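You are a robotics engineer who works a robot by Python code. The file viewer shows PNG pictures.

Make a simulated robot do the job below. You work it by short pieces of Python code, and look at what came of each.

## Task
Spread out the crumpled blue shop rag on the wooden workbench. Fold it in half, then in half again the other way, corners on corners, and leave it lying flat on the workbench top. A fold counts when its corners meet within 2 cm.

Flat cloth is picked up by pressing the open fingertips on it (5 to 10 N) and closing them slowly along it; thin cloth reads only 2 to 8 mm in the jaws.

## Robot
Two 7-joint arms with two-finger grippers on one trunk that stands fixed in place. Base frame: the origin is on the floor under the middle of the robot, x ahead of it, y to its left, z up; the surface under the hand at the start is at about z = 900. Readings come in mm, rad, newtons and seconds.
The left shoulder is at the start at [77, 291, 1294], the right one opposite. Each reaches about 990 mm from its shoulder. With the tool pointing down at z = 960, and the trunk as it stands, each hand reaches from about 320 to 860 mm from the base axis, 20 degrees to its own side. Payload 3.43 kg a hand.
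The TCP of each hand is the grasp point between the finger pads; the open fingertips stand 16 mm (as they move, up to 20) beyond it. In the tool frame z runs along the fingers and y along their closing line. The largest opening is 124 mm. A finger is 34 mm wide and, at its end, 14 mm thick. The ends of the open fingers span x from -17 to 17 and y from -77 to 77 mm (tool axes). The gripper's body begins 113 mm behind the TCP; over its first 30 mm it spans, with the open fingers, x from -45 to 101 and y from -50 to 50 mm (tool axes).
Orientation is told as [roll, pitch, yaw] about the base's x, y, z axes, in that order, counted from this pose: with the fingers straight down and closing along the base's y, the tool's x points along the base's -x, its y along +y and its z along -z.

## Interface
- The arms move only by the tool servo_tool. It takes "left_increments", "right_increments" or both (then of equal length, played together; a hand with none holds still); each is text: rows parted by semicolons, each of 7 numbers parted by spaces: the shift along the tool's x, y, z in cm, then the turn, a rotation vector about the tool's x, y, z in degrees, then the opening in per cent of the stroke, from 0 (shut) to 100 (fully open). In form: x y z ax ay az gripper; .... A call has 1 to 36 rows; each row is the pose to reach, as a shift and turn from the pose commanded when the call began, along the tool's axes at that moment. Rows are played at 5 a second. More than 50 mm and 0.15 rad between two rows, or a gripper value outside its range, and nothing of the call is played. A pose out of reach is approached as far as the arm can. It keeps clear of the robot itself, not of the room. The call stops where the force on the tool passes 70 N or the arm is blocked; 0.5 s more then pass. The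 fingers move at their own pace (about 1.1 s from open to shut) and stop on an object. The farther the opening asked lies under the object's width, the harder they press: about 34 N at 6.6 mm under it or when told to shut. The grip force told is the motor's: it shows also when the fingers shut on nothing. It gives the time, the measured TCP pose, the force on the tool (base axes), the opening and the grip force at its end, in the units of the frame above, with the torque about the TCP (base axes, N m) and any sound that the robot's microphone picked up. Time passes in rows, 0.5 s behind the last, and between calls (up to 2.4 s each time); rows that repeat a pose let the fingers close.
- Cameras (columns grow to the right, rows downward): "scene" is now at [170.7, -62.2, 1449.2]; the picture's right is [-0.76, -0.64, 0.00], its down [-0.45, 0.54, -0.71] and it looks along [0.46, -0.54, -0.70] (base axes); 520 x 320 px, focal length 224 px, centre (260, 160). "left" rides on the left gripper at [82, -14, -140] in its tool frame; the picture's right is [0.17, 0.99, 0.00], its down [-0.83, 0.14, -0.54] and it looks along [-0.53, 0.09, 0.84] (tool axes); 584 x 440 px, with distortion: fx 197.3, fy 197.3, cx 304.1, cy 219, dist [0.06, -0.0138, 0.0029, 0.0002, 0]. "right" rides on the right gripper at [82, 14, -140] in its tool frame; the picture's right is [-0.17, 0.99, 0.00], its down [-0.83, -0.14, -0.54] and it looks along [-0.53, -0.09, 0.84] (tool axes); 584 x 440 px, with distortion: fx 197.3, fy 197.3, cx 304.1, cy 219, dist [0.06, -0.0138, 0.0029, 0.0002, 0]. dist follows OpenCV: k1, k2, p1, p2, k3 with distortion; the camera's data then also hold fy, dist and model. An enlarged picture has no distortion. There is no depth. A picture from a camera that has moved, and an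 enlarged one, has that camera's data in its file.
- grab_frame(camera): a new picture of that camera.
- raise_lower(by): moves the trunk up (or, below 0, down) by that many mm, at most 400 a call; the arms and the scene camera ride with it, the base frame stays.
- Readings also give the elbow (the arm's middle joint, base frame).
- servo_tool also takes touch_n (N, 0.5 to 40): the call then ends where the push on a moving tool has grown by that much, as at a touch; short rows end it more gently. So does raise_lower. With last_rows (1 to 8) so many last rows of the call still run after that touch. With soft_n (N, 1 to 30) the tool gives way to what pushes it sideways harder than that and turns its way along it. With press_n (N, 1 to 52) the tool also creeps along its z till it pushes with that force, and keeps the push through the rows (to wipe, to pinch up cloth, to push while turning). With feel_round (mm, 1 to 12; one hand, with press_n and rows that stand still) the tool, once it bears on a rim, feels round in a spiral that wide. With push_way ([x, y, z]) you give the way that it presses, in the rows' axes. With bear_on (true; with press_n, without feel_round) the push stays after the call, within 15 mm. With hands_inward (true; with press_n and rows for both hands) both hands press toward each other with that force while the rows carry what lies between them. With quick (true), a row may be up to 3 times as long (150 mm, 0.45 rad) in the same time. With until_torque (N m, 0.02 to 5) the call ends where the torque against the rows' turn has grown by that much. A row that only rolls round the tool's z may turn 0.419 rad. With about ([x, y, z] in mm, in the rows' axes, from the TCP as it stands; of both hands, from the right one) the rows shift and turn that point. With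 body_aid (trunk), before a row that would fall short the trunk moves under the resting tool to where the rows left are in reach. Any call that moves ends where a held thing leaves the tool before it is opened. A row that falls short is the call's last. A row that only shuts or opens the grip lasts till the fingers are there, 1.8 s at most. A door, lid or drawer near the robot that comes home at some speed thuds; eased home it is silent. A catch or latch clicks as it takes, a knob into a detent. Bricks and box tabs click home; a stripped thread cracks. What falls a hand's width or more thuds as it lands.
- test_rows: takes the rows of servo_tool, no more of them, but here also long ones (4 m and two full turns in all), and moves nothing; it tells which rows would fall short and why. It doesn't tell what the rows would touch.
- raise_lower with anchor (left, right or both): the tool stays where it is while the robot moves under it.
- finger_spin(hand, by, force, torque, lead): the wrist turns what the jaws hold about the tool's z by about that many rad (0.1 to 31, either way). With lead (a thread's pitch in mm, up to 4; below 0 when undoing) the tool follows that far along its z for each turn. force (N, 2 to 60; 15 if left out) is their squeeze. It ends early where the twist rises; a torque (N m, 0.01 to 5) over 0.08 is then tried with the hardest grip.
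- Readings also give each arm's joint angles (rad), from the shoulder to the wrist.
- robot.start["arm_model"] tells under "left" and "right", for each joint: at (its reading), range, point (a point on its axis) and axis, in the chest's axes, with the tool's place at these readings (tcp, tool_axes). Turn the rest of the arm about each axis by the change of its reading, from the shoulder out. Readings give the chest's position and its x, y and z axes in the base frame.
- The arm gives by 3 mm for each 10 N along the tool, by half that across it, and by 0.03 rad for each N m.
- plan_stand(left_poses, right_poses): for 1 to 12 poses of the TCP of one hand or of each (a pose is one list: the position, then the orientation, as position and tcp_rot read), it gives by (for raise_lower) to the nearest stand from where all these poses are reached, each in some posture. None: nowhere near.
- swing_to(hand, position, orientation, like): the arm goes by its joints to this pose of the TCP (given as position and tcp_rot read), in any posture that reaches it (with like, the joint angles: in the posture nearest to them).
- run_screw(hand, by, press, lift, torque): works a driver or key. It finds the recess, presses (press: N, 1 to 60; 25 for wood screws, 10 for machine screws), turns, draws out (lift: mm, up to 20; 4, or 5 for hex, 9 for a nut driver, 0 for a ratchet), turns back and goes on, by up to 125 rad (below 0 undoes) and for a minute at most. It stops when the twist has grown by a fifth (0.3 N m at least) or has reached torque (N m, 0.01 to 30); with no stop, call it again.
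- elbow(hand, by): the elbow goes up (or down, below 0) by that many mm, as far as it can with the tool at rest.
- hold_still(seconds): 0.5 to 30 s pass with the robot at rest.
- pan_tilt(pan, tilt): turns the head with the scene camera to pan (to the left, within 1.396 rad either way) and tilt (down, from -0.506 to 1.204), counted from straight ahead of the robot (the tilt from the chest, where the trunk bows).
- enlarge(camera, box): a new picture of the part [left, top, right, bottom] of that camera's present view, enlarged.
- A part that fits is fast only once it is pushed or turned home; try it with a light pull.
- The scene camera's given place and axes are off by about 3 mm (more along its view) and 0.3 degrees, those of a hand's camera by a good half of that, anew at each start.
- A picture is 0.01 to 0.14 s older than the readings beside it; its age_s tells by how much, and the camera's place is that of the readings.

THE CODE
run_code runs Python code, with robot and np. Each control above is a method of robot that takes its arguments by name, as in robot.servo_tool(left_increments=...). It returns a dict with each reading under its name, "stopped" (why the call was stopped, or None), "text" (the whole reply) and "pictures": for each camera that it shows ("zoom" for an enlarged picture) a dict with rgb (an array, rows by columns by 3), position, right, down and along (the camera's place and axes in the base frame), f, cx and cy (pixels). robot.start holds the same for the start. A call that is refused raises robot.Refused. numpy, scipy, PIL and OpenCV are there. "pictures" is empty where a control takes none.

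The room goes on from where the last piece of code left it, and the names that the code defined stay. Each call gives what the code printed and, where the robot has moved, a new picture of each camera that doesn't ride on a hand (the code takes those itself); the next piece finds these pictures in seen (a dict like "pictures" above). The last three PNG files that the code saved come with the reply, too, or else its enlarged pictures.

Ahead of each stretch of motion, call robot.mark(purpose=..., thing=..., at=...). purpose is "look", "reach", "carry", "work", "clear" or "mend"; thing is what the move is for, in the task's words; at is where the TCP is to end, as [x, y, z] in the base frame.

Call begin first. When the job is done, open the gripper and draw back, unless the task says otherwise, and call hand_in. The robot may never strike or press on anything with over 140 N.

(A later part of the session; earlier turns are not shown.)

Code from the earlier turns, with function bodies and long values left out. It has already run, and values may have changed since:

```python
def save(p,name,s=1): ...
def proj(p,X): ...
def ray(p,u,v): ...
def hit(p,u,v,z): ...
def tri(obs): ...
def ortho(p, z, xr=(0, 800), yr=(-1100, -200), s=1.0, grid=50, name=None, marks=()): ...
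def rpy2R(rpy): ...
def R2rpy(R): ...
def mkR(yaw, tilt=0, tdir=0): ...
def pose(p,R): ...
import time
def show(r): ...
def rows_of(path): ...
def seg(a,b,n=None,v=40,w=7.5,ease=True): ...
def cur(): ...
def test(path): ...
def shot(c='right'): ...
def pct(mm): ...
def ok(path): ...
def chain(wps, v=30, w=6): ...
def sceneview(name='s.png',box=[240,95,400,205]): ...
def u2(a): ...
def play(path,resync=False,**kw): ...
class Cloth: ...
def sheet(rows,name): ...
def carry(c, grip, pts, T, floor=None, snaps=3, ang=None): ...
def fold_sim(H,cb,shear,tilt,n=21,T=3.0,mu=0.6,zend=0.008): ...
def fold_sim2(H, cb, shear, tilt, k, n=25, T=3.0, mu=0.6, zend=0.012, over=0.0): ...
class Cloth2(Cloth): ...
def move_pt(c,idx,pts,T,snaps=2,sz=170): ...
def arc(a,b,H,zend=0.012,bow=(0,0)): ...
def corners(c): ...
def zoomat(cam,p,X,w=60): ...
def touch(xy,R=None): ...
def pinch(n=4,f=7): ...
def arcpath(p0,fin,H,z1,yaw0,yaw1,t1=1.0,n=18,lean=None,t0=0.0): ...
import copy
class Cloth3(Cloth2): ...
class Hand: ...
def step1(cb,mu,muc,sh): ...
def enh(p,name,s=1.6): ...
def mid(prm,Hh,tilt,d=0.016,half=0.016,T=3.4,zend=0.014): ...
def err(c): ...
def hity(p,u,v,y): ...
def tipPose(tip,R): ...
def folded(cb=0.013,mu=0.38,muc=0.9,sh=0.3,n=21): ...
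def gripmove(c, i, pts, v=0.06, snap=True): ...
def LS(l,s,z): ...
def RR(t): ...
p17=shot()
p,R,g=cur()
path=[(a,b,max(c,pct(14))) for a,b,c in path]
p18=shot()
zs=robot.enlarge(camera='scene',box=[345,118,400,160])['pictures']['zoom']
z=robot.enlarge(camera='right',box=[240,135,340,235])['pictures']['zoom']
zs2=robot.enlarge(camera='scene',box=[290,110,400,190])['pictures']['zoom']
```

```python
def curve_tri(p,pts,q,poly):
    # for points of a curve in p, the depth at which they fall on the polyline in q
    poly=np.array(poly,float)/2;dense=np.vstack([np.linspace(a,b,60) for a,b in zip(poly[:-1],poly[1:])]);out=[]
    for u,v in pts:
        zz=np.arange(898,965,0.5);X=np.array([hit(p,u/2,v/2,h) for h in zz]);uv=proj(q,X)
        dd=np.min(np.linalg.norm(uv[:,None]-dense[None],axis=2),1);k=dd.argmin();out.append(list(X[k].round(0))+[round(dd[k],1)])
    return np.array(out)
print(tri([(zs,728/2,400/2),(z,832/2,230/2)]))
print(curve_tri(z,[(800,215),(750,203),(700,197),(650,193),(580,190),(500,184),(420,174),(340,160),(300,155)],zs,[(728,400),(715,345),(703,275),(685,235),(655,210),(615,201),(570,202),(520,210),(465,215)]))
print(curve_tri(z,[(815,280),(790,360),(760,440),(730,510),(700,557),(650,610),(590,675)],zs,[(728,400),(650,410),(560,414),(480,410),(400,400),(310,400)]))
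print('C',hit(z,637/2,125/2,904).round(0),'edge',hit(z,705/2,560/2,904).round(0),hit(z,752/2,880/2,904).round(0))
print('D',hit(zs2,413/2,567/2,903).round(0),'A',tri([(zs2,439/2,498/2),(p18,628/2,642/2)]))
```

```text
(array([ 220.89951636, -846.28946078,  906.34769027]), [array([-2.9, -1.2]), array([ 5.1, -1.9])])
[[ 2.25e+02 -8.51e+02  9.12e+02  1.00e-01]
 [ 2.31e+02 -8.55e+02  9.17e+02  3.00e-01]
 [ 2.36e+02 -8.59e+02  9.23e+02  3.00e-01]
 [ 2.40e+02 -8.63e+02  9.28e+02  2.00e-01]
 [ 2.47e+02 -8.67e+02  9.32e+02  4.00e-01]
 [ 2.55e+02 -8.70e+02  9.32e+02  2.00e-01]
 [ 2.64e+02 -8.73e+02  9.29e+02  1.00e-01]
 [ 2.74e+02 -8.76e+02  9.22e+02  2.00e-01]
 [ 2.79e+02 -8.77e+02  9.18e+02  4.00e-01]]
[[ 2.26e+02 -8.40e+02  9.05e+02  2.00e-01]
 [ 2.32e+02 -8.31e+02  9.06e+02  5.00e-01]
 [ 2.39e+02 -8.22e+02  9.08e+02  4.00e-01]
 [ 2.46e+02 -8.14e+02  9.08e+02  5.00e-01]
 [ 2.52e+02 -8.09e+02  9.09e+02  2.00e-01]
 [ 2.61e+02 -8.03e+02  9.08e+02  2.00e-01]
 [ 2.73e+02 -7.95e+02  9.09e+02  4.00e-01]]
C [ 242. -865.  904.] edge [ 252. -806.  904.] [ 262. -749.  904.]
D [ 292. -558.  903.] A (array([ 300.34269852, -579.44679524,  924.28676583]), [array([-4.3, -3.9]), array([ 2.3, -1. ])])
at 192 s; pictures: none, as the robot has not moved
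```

```python
print('stamp',hit(p18,1112/2,245/2,902).round(0),hit(p18,1125/2,185/2,902).round(0),'sponge',hit(p18,800/2,510/2,902).round(0))
Rg=mkR(87)
robot.mark(purpose='reach',thing='tip of the upper far corner of the blue shop rag',at=[212,-840,922])
r=play(chain([((215,-838,960),Rg,pct(30)),((212,-840,942),Rg,pct(30))],v=22))
r=touch((212,-840))
z=robot.enlarge(camera='right',box=[200,110,420,276])['pictures']['zoom'];save(z,'z.png',2)
```

```text
stamp [ -13. -809.  902.] [ -10. -836.  902.] sponge [ 142. -669.  902.]
t 193.9 pos [211.1, -840.2, 942.8] rot [-0.1 -0.2 87.1] F [-0.4, 0.4, 0.1] open 30.0 grip 0.0 stopped None
  q [0.569, 2.037, -1.115, 1.51, -0.572, 0.518, -0.031] elbow [77.0, -645.0, 1443.0] chest [59.1, -0.7, 1305.7]
   ["right joints allow a turn about the tool's z of: [3.316, -4.014]"]
t 195.7 pos [212.5, -839.3, 922.9] rot [-0.2 -0.2 87.1] F [0.6, 1.0, 2.4] open 30.0 grip 0.1 stopped stopped in row 5 (right hand): the force on the tool changed by as much as was asked; the commanded pose now lies on the row's line, as far along as the tool got
  q [0.562, 1.998, -1.119, 1.494, -0.56, 0.494, -0.031] elbow [78.2, -656.8, 1429.4] chest [59.1, -0.4, 1305.6]
   ["right joints allow a turn about the tool's z of: [3.316, -4.014]", "stopped in row 5 (right hand): the force on the tool changed by as much as was asked; the commanded pose now lies on the row's line, as far along as the tool got"]
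at 196 s; pictures: scene, z.png
```

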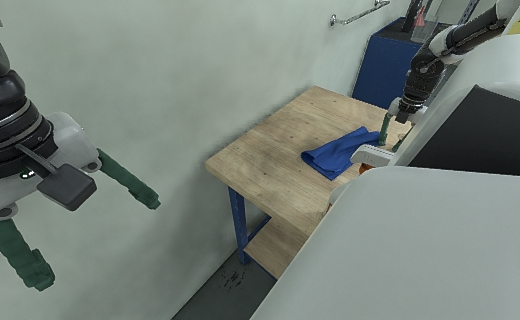

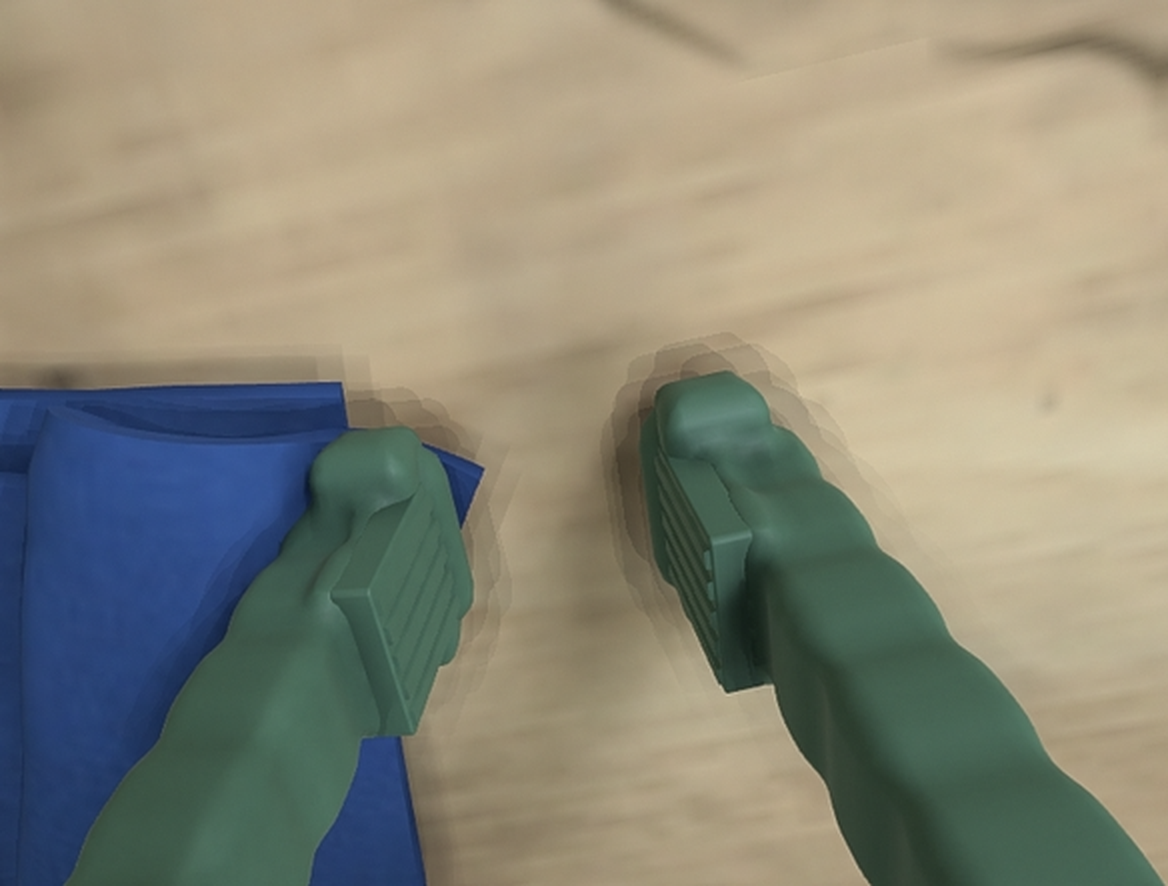

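```python
p,R,g=cur()
path=seg(cur(),(p+[-55,7,0],R,g),n=8)
robot.mark(purpose='mend',thing='blue shop rag: draw the upper far corner out',at=path[-1][0].tolist())
r=play(path,press_n=3,resync=True)
p19=shot()
z=robot.enlarge(camera='right',box=[130,110,370,290])['pictures']['zoom'];save(z,'z.png',2)
ortho(p19,905,name='o1.png',xr=(100,400),yr=(-950,-620),s=3,grid=20)
```

```text
t 197.6 pos [156.6, -832.1, 921.8] rot [-0.2 -0.1 87.3] F [0.8, 0.2, 3.2] open 30.0 grip 0.7 stopped None
  q [0.658, 2.059, -1.339, 1.583, -0.428, 0.473, -0.037] elbow [56.5, -645.9, 1448.0] chest [59.0, -0.3, 1305.7]
   ["right joints allow a turn about the tool's z of: [3.316, -3.84]"]
at 198 s; pictures: scene, z.png, o1.png
```

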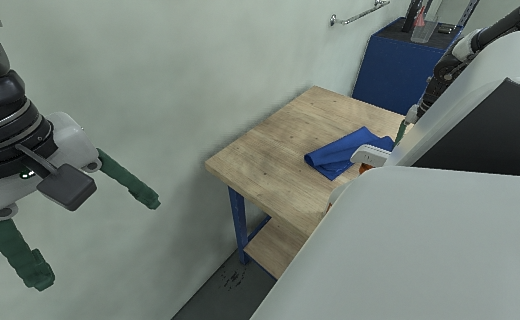

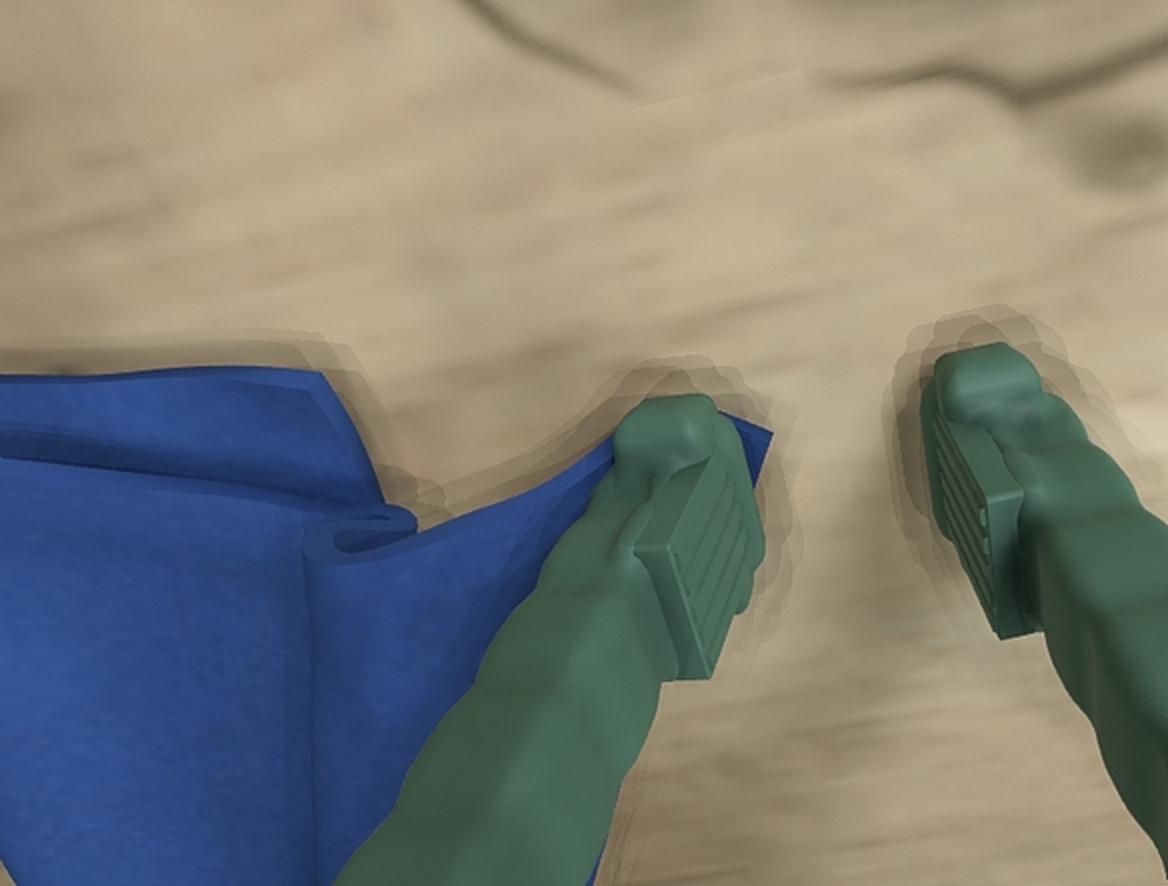

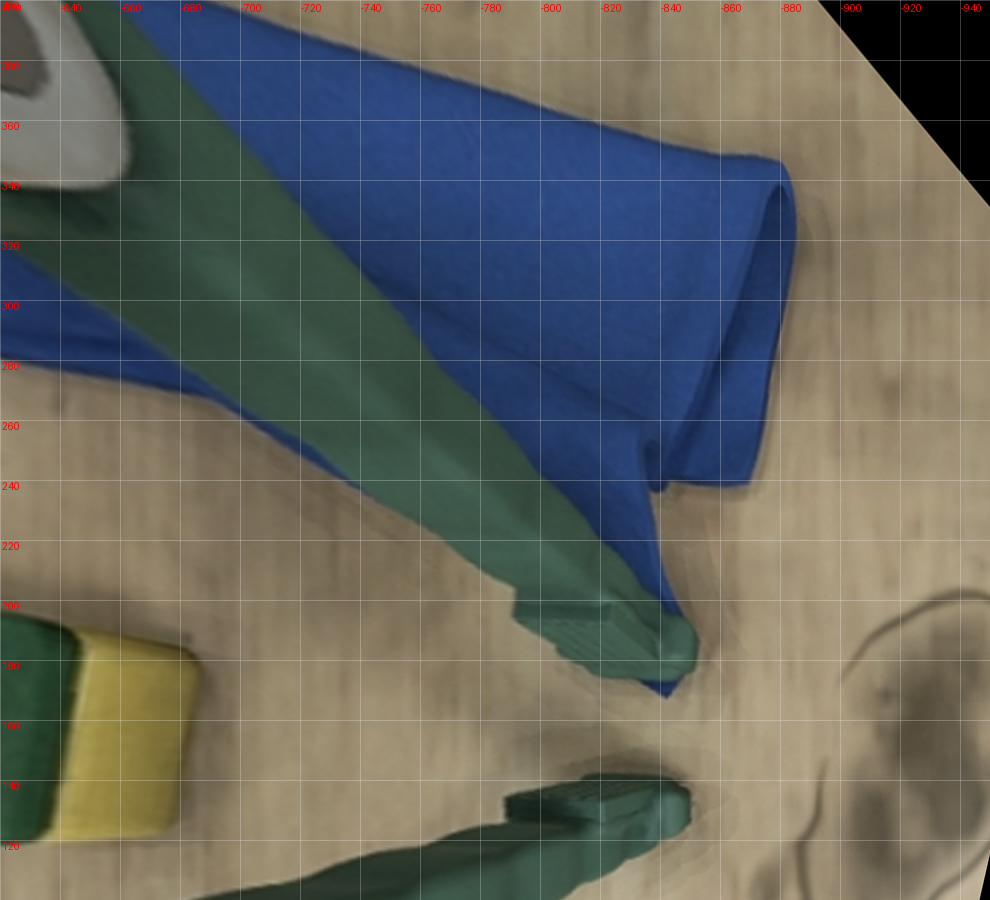

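```python
p,R,g=cur()
Rg=mkR(100)
robot.mark(purpose='reach',thing='upper far corner of the blue shop rag',at=[193,-837,921])
r=play(chain([(p+[2,0,14],R,pct(30)),((193,-837,950),Rg,pct(29))],v=14))
p19=shot()
z=robot.enlarge(camera='right',box=[200,110,420,276])['pictures']['zoom'];save(z,'z.png',2)
ortho(p19,905,name='o1.png',xr=(100,400),yr=(-950,-620),s=3,grid=20,marks=[r['right_position']])
```

```text
t 199.1 pos [191.8, -835.2, 950.0] rot [  0.1  -0.1 100. ] F [0.1, -0.7, 0.1] open 30.0 grip 0.0 stopped None
  q [0.545, 2.094, -1.185, 1.567, -0.463, 0.527, -0.215] elbow [80.1, -640.5, 1460.5] chest [59.1, -0.6, 1305.7]
   ["right joints allow a turn about the tool's z of: [3.491, -3.665]"]
at 199 s; pictures: scene, z.png, o1.png
```

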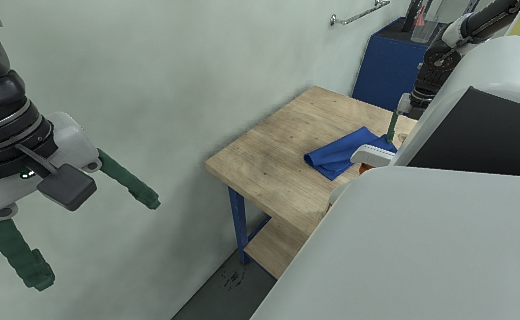

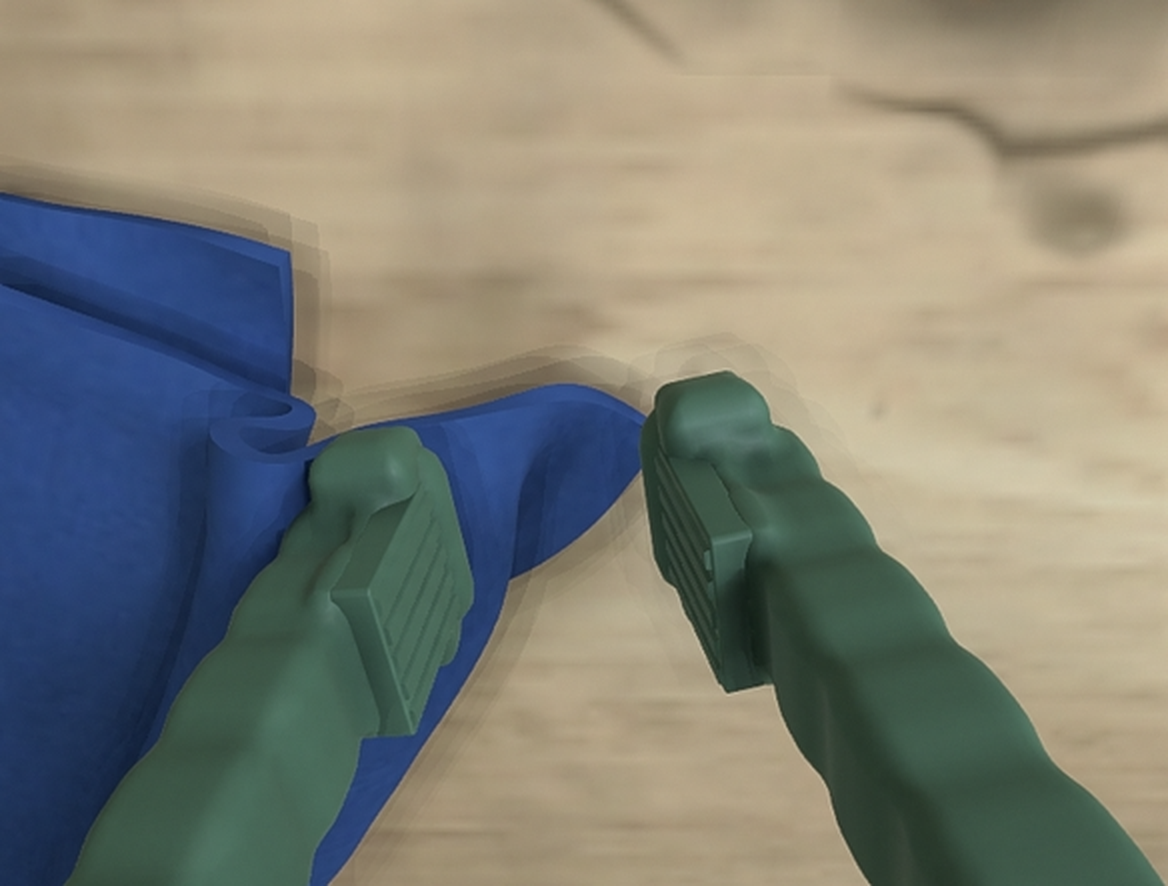

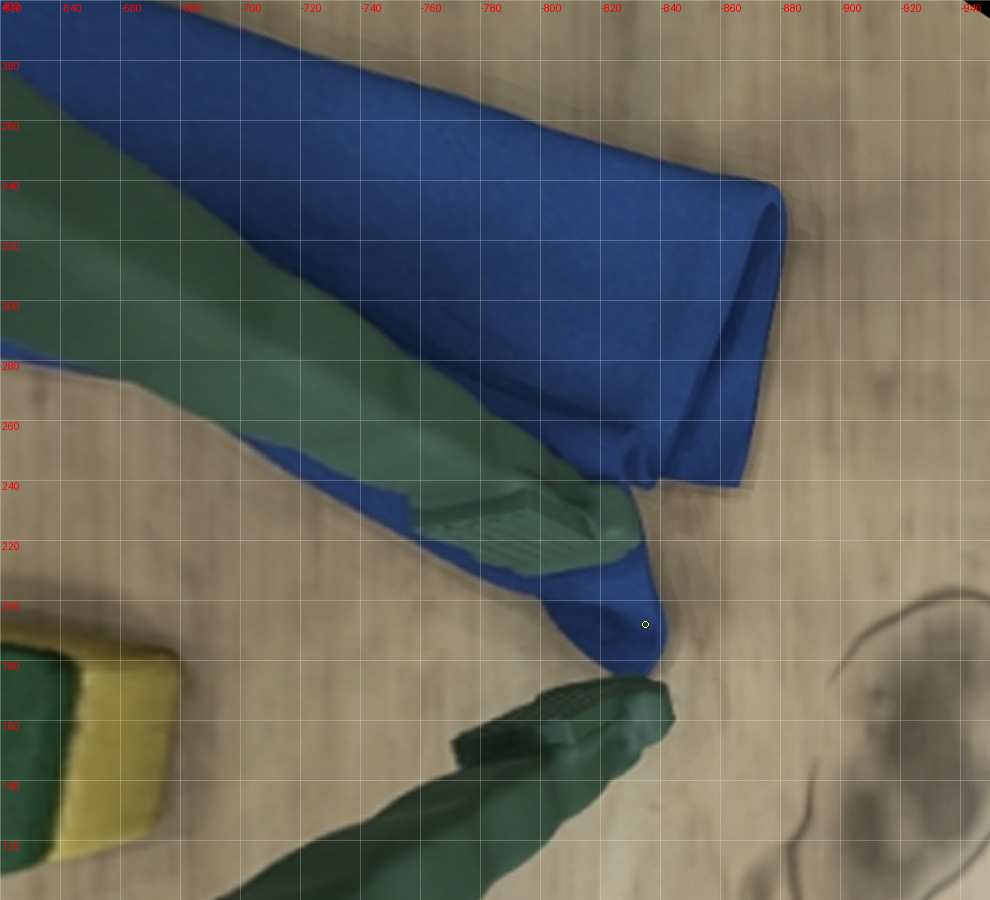

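```python
Cc=np.array([238,-866.]);az=-10.
r=touch((196,-824),mkR(105));r=pinch()
if 1.5<r['right_opening']<9:
    path=chain([tipPose(LS(42,-38,930),mkR(107)),tipPose(LS(58,40,995),mkR(112)),tipPose(LS(72,120,1034),mkR(116)),tipPose(LS(74,168,1034),mkR(118)),tipPose(LS(62,178,1010),mkR(118))],v=22,w=4)
    robot.mark(purpose='mend',thing='blue shop rag: lift the upper far corner back over the fold to pull the pleat out',at=path[-1][0].tolist())
    r=play(path)
p19=shot();save(p19,'r.png',2)
zs=robot.enlarge(camera='scene',box=[280,90,400,190])['pictures']['zoom'];save(zs,'z2.png',2)
ortho(p19,905,name='o1.png',xr=(200,500),yr=(-950,-520),s=2.4,grid=50)
```

```text
t 201.2 pos [195.8, -823.0, 924.1] rot [-1.00e-01 -2.00e-01  1.05e+02] F [0.3, -0.3, 0.9] open 30.0 grip 0.1 stopped stopped in row 5 (right hand): the force on the tool changed by as much as was asked; the commanded pose now lies on the row's line, as far along as the tool got
  q [0.522, 2.058, -1.18, 1.593, -0.435, 0.469, -0.274] elbow [82.4, -643.9, 1448.9] chest [59.1, -0.7, 1305.6]
   ["right joints allow a turn about the tool's z of: [3.665, -3.665]", "stopped in row 5 (right hand): the force on the tool changed by as much as was asked; the commanded pose now lies on the row's line, as far along as the tool got"]
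t 213.0 pos [195.8, -822.6, 919.5] rot [-1.00e-01  4.00e-01  1.05e+02] F [-0.1, 0.5, 7.9] open 6.0 grip 3.1 stopped None
  q [0.52, 2.049, -1.182, 1.592, -0.429, 0.454, -0.272] elbow [84.3, -644.5, 1444.7] chest [59.5, 0.5, 1303.5]
   ["right joints allow a turn about the tool's z of: [3.665, -3.665]"]
t 216.7 pos [424.4, -832.8, 1027.6] rot [ -0.5   0.2 118. ] F [-0.4, 0.1, -0.8] open 3.1 grip 34.3 stopped None
  q [-0.157, 2.213, -0.415, 1.175, -0.55, 0.853, -0.3] elbow [230.8, -609.9, 1455.2] chest [59.3, 0.3, 1305.1]
   ["right joints allow a turn about the tool's z of: [3.84, -4.014]"]
at 219 s; pictures: scene, r.png, z2.png, o1.png
```

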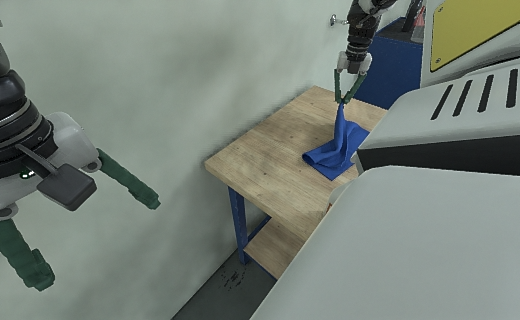

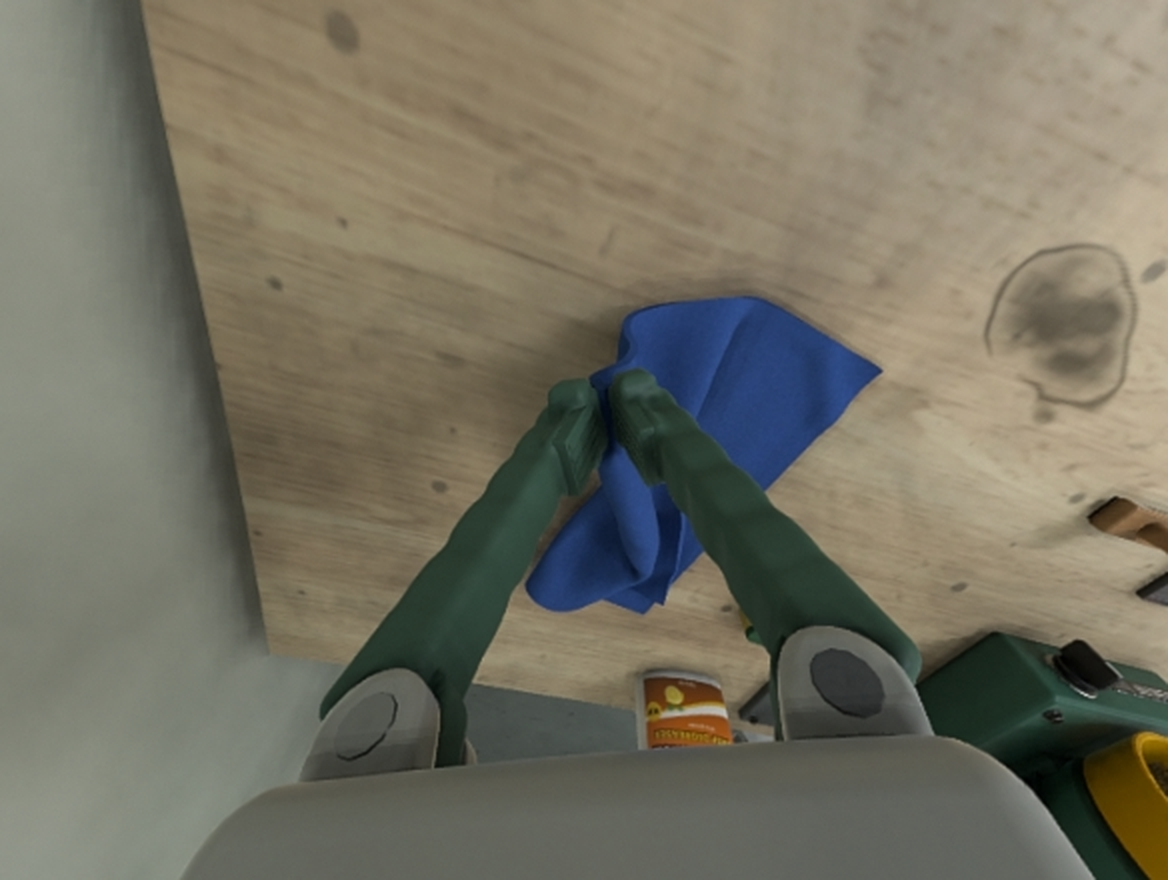

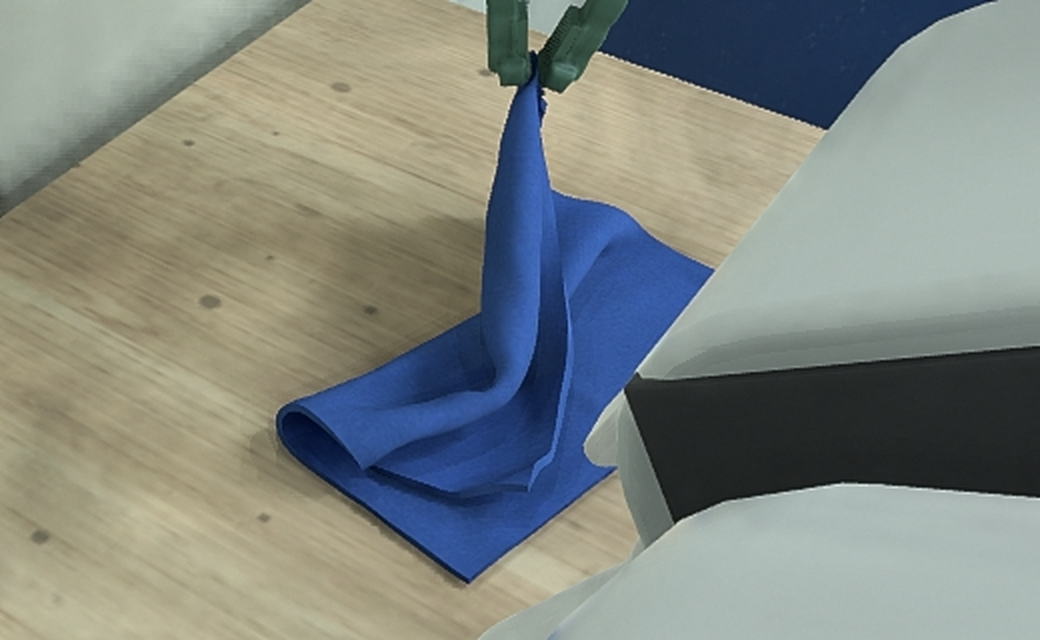

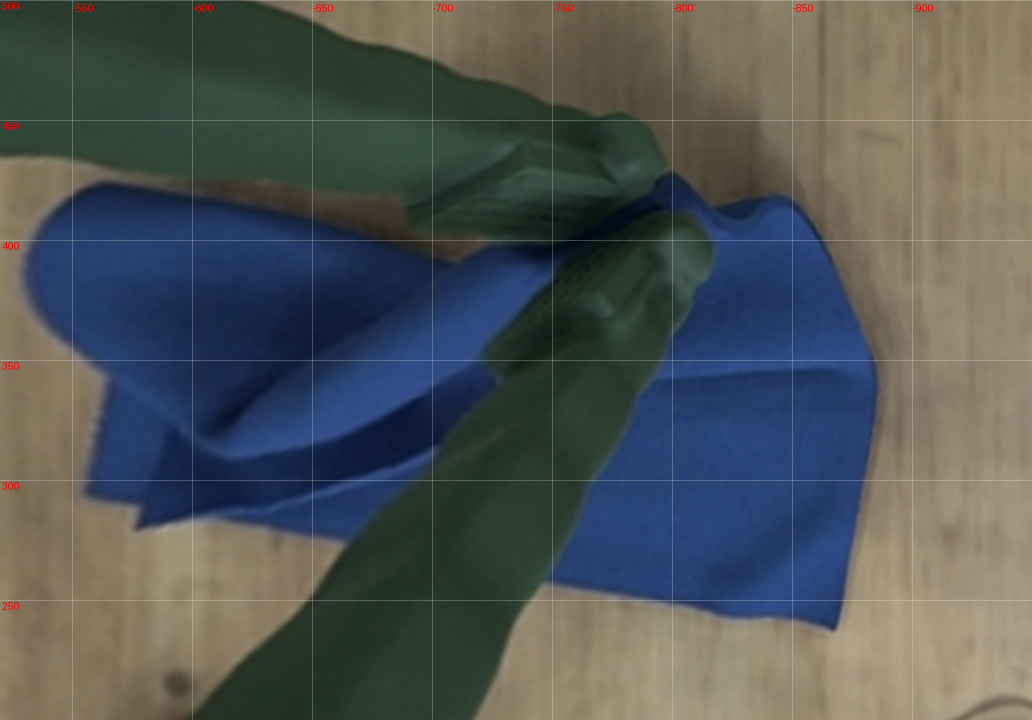

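```python
print('A',tri([(zs,530/2,487/2),(p19,664/2,603/2)]),'D',hit(zs,470/2,580/2,903).round(0))
path=chain([tipPose(LS(76,222,965),mkR(88)),tipPose(LS(86,250,918),mkR(62))],v=16,w=6)
t=test(path)
robot.mark(purpose='mend',thing='blue shop rag: lay the upper far corner on the bench behind the fold',at=path[-1][0].tolist())
r=play(path)
p19=shot();save(p19,'r.png',2)
zs=robot.enlarge(camera='scene',box=[275,95,395,190])['pictures']['zoom'];save(zs,'z2.png',2)
ortho(zs,905,name='o1.png',xr=(230,560),yr=(-950,-520),s=2.4,grid=50)
```

```text
A (array([ 292.40050051, -610.38722109,  929.10169484]), [array([-1.8, -0.2]), array([0.9, 0.1])]) D [ 291. -560.  903.]
TEST every row is in reach
t 224.8 pos [497.2, -823.4, 936.5] rot [ 0.1  0.1 62.3] F [-0.8, -0.6, -0.1] open 3.1 grip 33.4 stopped None
  q [-0.7, 2.182, 0.115, 0.836, -0.689, 0.853, 0.606] elbow [294.3, -605.3, 1347.7] chest [59.0, 0.5, 1305.2]
   ["right joints allow a turn about the tool's z of: [2.967, -5.411]"]
at 225 s; pictures: scene, r.png, z2.png, o1.png
```

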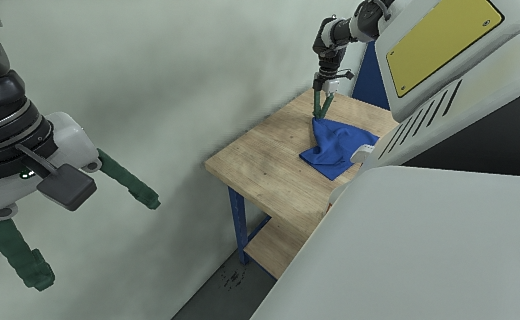

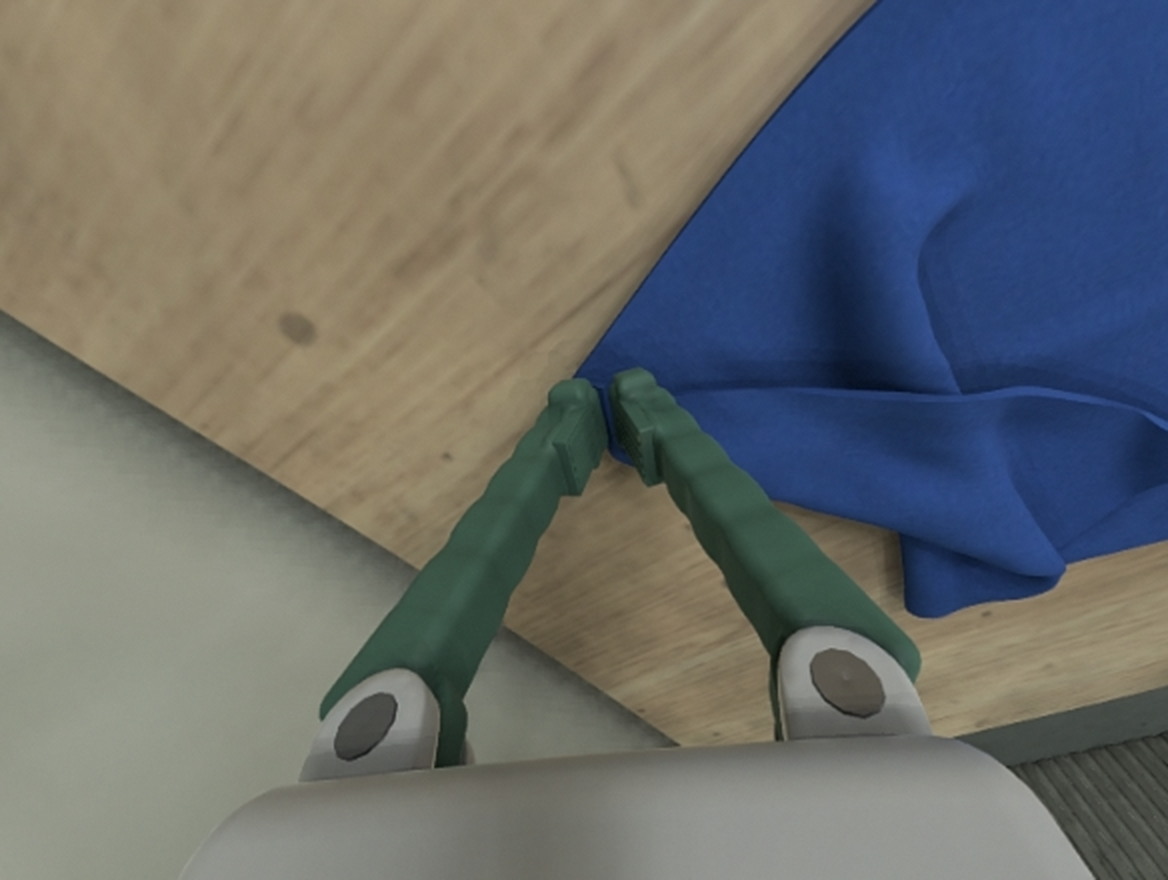

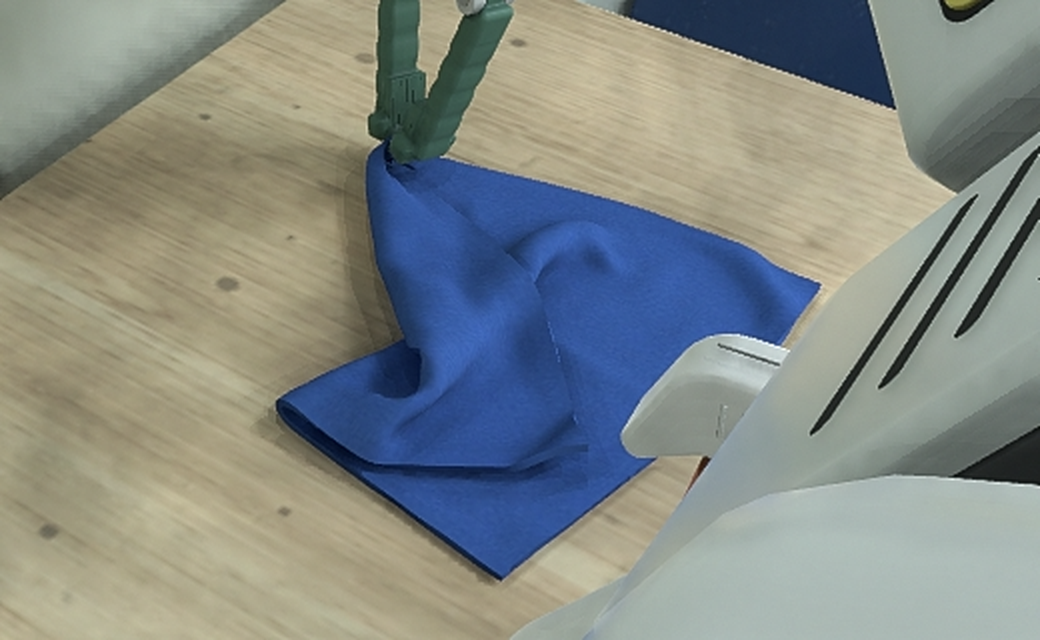

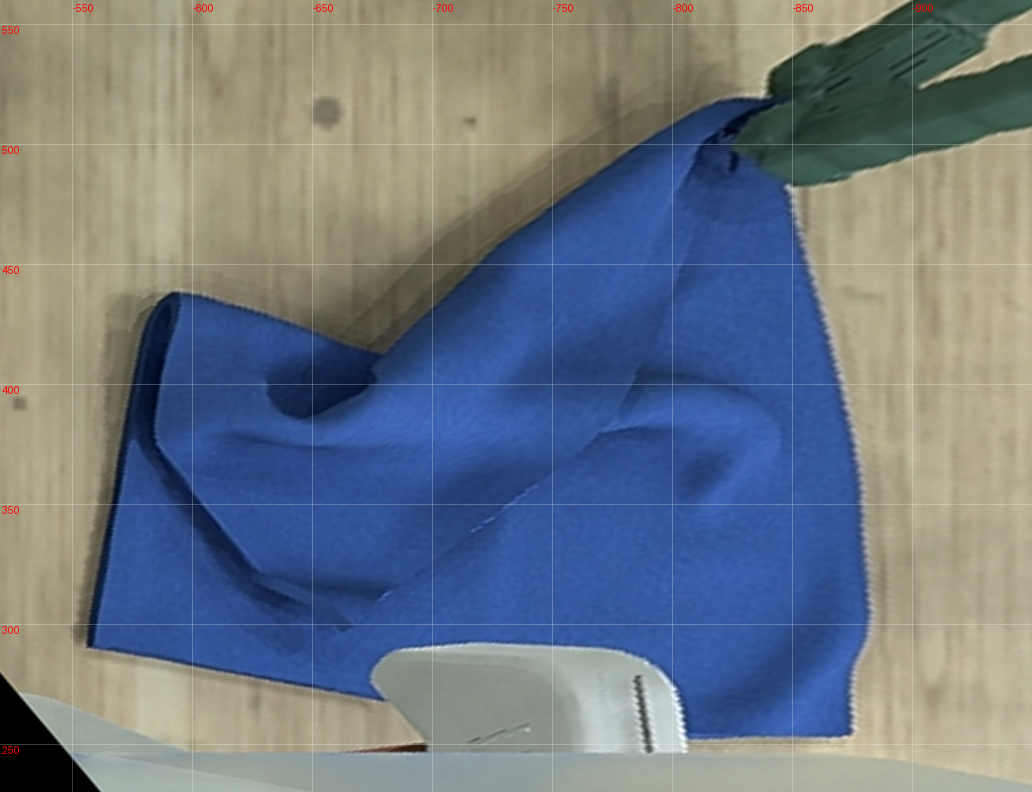

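```python
def mv(c,i,pts,v=0.12,snap=(),sz=150):
    # pts in (l, s, h) mm; l from the far edge
    g=np.array([i]);ims=[]
    for k,q in enumerate(pts):
        a=c.x[g].copy();b=np.array([[320-q[0],q[1],q[2]]])/1000;T=max(0.1,np.linalg.norm(b-a)/v)
        c.run(T,g,lambda t:a+(b-a)*t)
        if k in snap: ims.append(c.draw(sz,-0.08,0.4))
    return ims
t0=time.time();rows=[]
for prm in [dict(cb=0.013,mu=0.38,muc=0.9,sh=0.3),dict(cb=0.011,mu=0.45,muc=0.9,sh=0.8)]:
  b0=folded(**prm);iB=b0.id[-2,-2];iA=b0.id[1,-2]
  mv(b0,iB,[(40,60,80),(70,160,125),(80,230,70),(86,262,15)])
  for Bp in [(86,262),(125,245),(150,225)]:
    c=copy.deepcopy(b0);mv(c,iB,[Bp+(12,)]);c.run(0.4);ims=[c.draw(150,-0.08,0.4)]
    ims+=mv(c,iA,[(265,70,70),(280,160,125),(295,250,85),(300,300,25)],snap=(3,))
    ims+=mv(c,iA,[(285,240,100),(275,160,135),(290,90,100),(300,40,55),(304,18,10)],snap=(1,));c.run(0.4);ims.append(c.draw(150,-0.08,0.4));e=corners(c)
    d=c.x[c.id[-1,0]]*1000;
    ims+=mv(c,iB,[(105,200,70),(70,130,110),(40,60,80),(25,d[1]+30,40),(320-d[0]+16,d[1]+18,10)],snap=(1,2));c.run(0.4);ims.append(c.draw(150,-0.08,0.4))
    rows.append(ims);print(Bp,e,corners(c),round(time.time()-t0))
sheet(rows,'sim.png')
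```

```text
(86, 262) [[-1, -2, 0], [-3, 17, 24], [320, 1, 0], [220, 239, 0]] [[-1, -2, 0], [-1, -1, 4], [320, 1, 0], [320, 2, 4]] 24
(125, 245) [[2, -7, 0], [-6, 21, 26], [322, 7, 0], [201, 260, 0]] [[2, -7, 0], [4, 91, 7], [321, 7, 0], [311, 9, 4]] 42
(150, 225) [[1, -7, 0], [-6, 19, 26], [321, 10, 0], [199, 260, 0]] [[1, -7, 0], [24, 45, 40], [321, 10, 0], [321, 11, 4]] 61
(86, 262) [[0, -2, 0], [17, 32, 28], [320, 2, 0], [219, 240, 0]] [[0, -2, 0], [35, 2, 4], [320, 2, 0], [320, 2, 4]] 89
(125, 245) [[0, -6, 0], [0, 25, 12], [320, 11, 0], [216, 249, 0]] [[0, -6, 0], [2, 27, 20], [320, 10, 0], [315, 10, 4]] 112
(150, 225) [[-3, -3, 0], [-9, 37, 17], [316, 22, 0], [231, 238, 0]] [[-3, -3, 0], [0, -3, 4], [316, 21, 0], [318, 26, 4]] 135
at 225 s; pictures: sim.png
```

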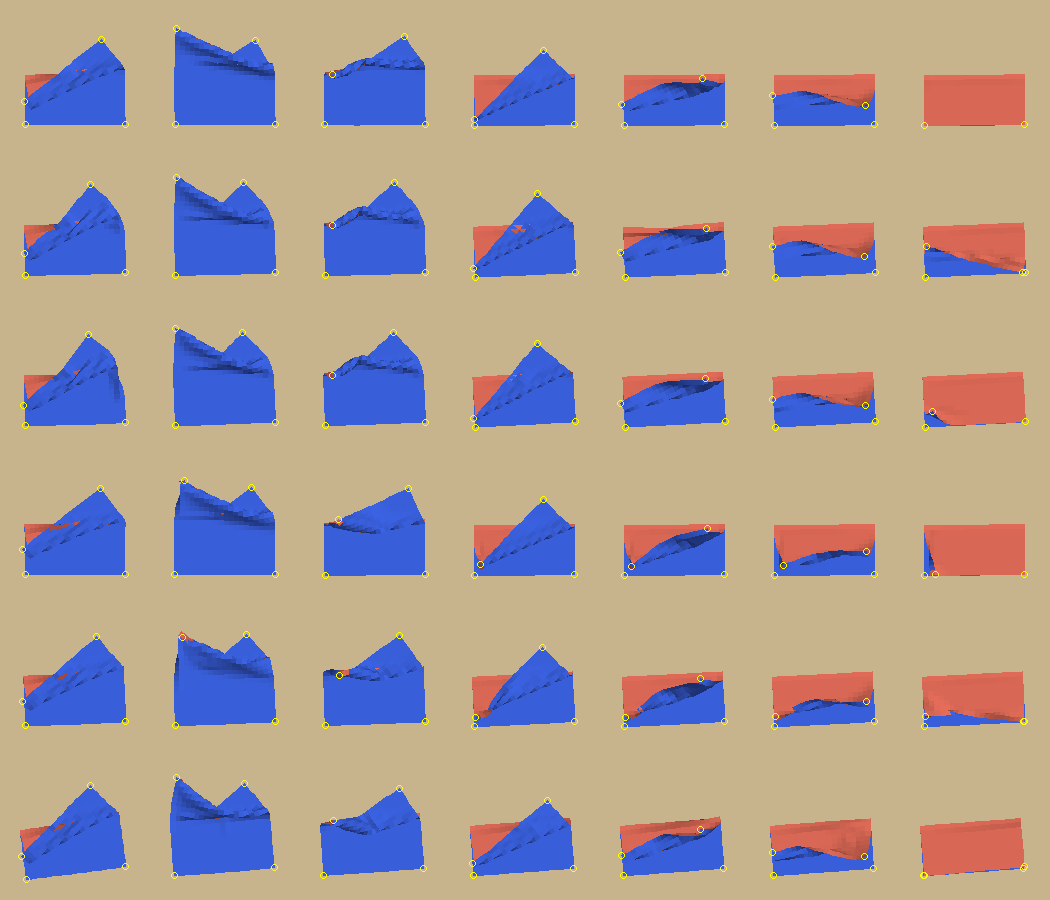

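```python
p,R,g=cur()
q=tipPose(LS(102,248,916),R)[0]
robot.mark(purpose='clear',thing='upper far corner of the blue shop rag',at=(q+[0,0,40]).tolist())
path=chain([(q,R,0)],v=9)+[(q,R,pct(25)),(q+[4,-2,4],R,pct(50)),(q+[6,-3,22],R,pct(50)),(q+[0,4,50],R,pct(50))]
r=play(path)
robot.mark(purpose='reach',thing='upper near corner of the blue shop rag',at=[315,-645,930])
path=chain([((420,-740,1015),mkR(70),pct(48)),((330,-660,1005),mkR(78),pct(46))],v=34)
r=play(path)
p20=shot();save(p20,'r.png',2)
zs=robot.enlarge(camera='scene',box=[275,95,395,190])['pictures']['zoom'];save(zs,'z2.png',2)
ortho(p20,907,name='o1.png',xr=(230,560),yr=(-900,-520),s=2.6,grid=50)
```

```text
t 227.2 pos [497.4, -804.5, 985.3] rot [-0.1  0.2 62. ] F [-1.1, 0.1, -0.8] open 49.8 grip 0.0 stopped None
  q [-0.494, 2.189, 0.052, 0.972, -0.806, 0.801, 0.576] elbow [281.6, -603.3, 1393.7] chest [59.6, 0.0, 1305.1]
   ["right joints allow a turn about the tool's z of: [2.967, -5.236]"]
t 229.6 pos [329.1, -657.1, 1005.6] rot [-0.1 -0.1 78.1] F [-0.5, -0.2, 0.5] open 46.5 grip 0.1 stopped None
  q [0.616, 2.063, -0.588, 1.984, -0.986, 0.284, 0.527] elbow [81.8, -636.7, 1462.3] chest [58.8, 0.7, 1305.2]
   ["right joints allow a turn about the tool's z of: [2.443, -3.665]"]
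at 230 s; pictures: scene, r.png, z2.png, o1.png
```

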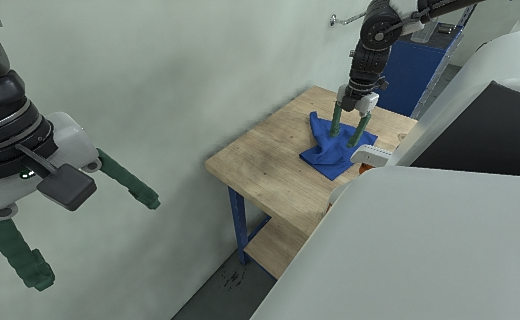

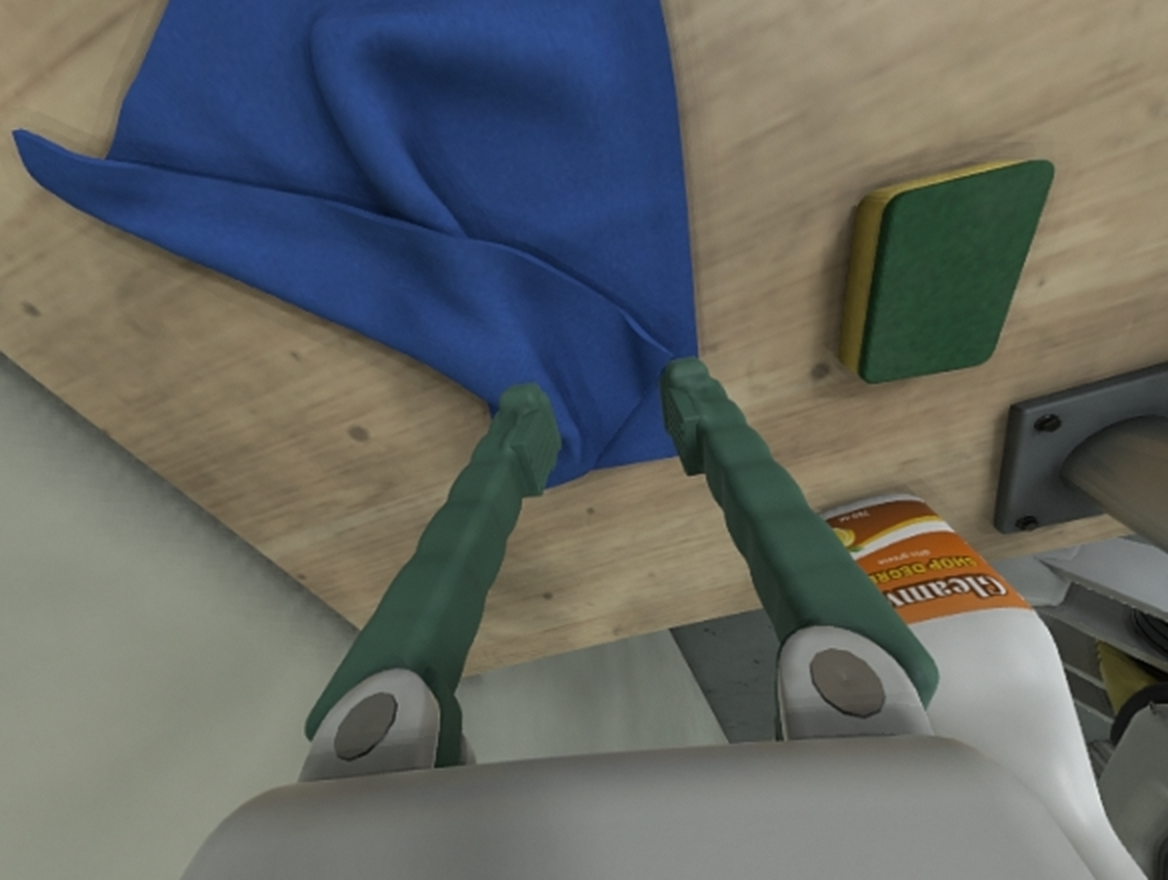

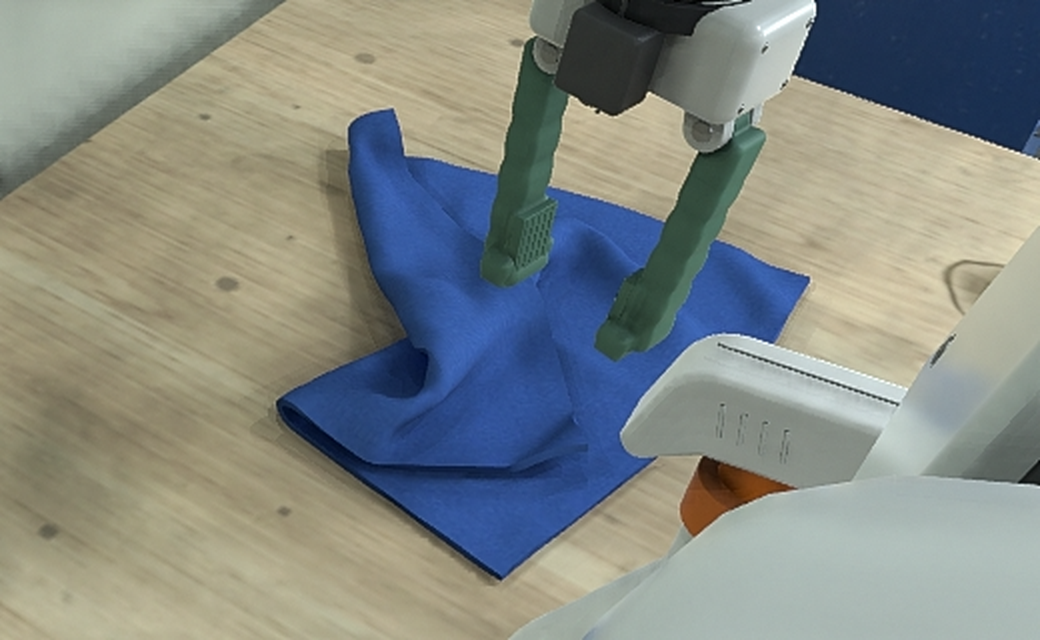

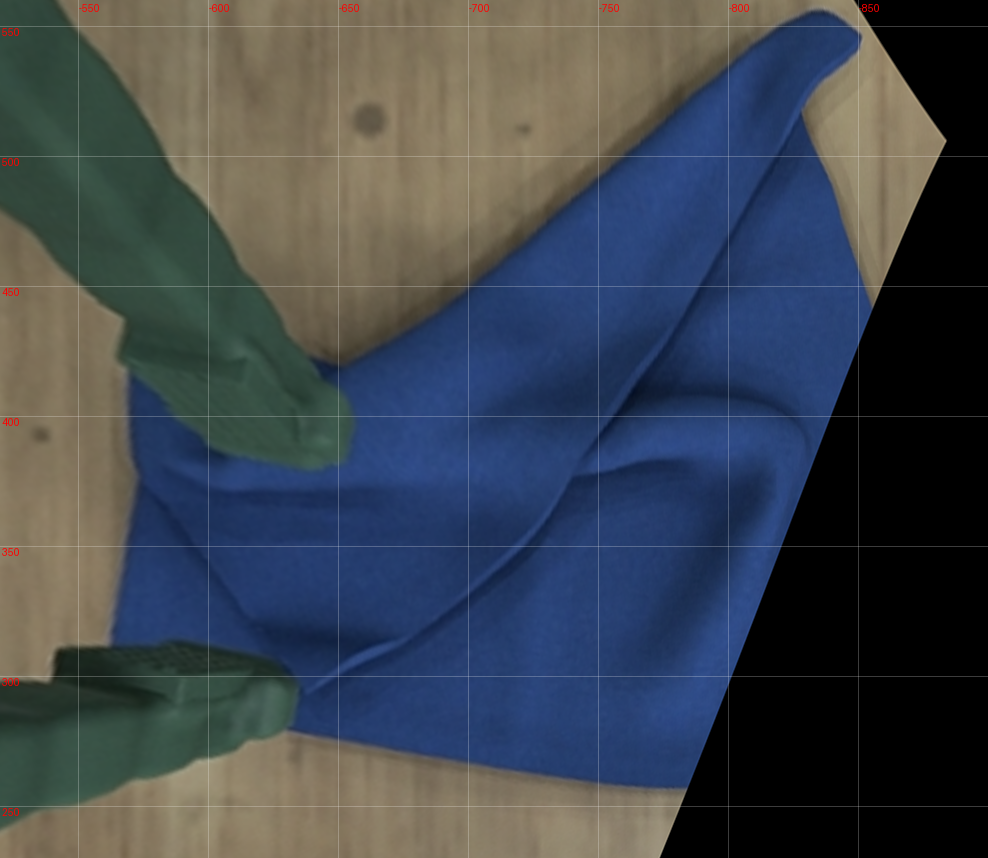

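```python
z=robot.enlarge(camera='right',box=[280,140,370,235])['pictures']['zoom'];enh(z,'z.png',2)
zs=robot.enlarge(camera='scene',box=[315,145,355,175])['pictures']['zoom'];enh(zs,'z2.png',2)
```

```text
at 230 s; pictures: z.png, z2.png
```

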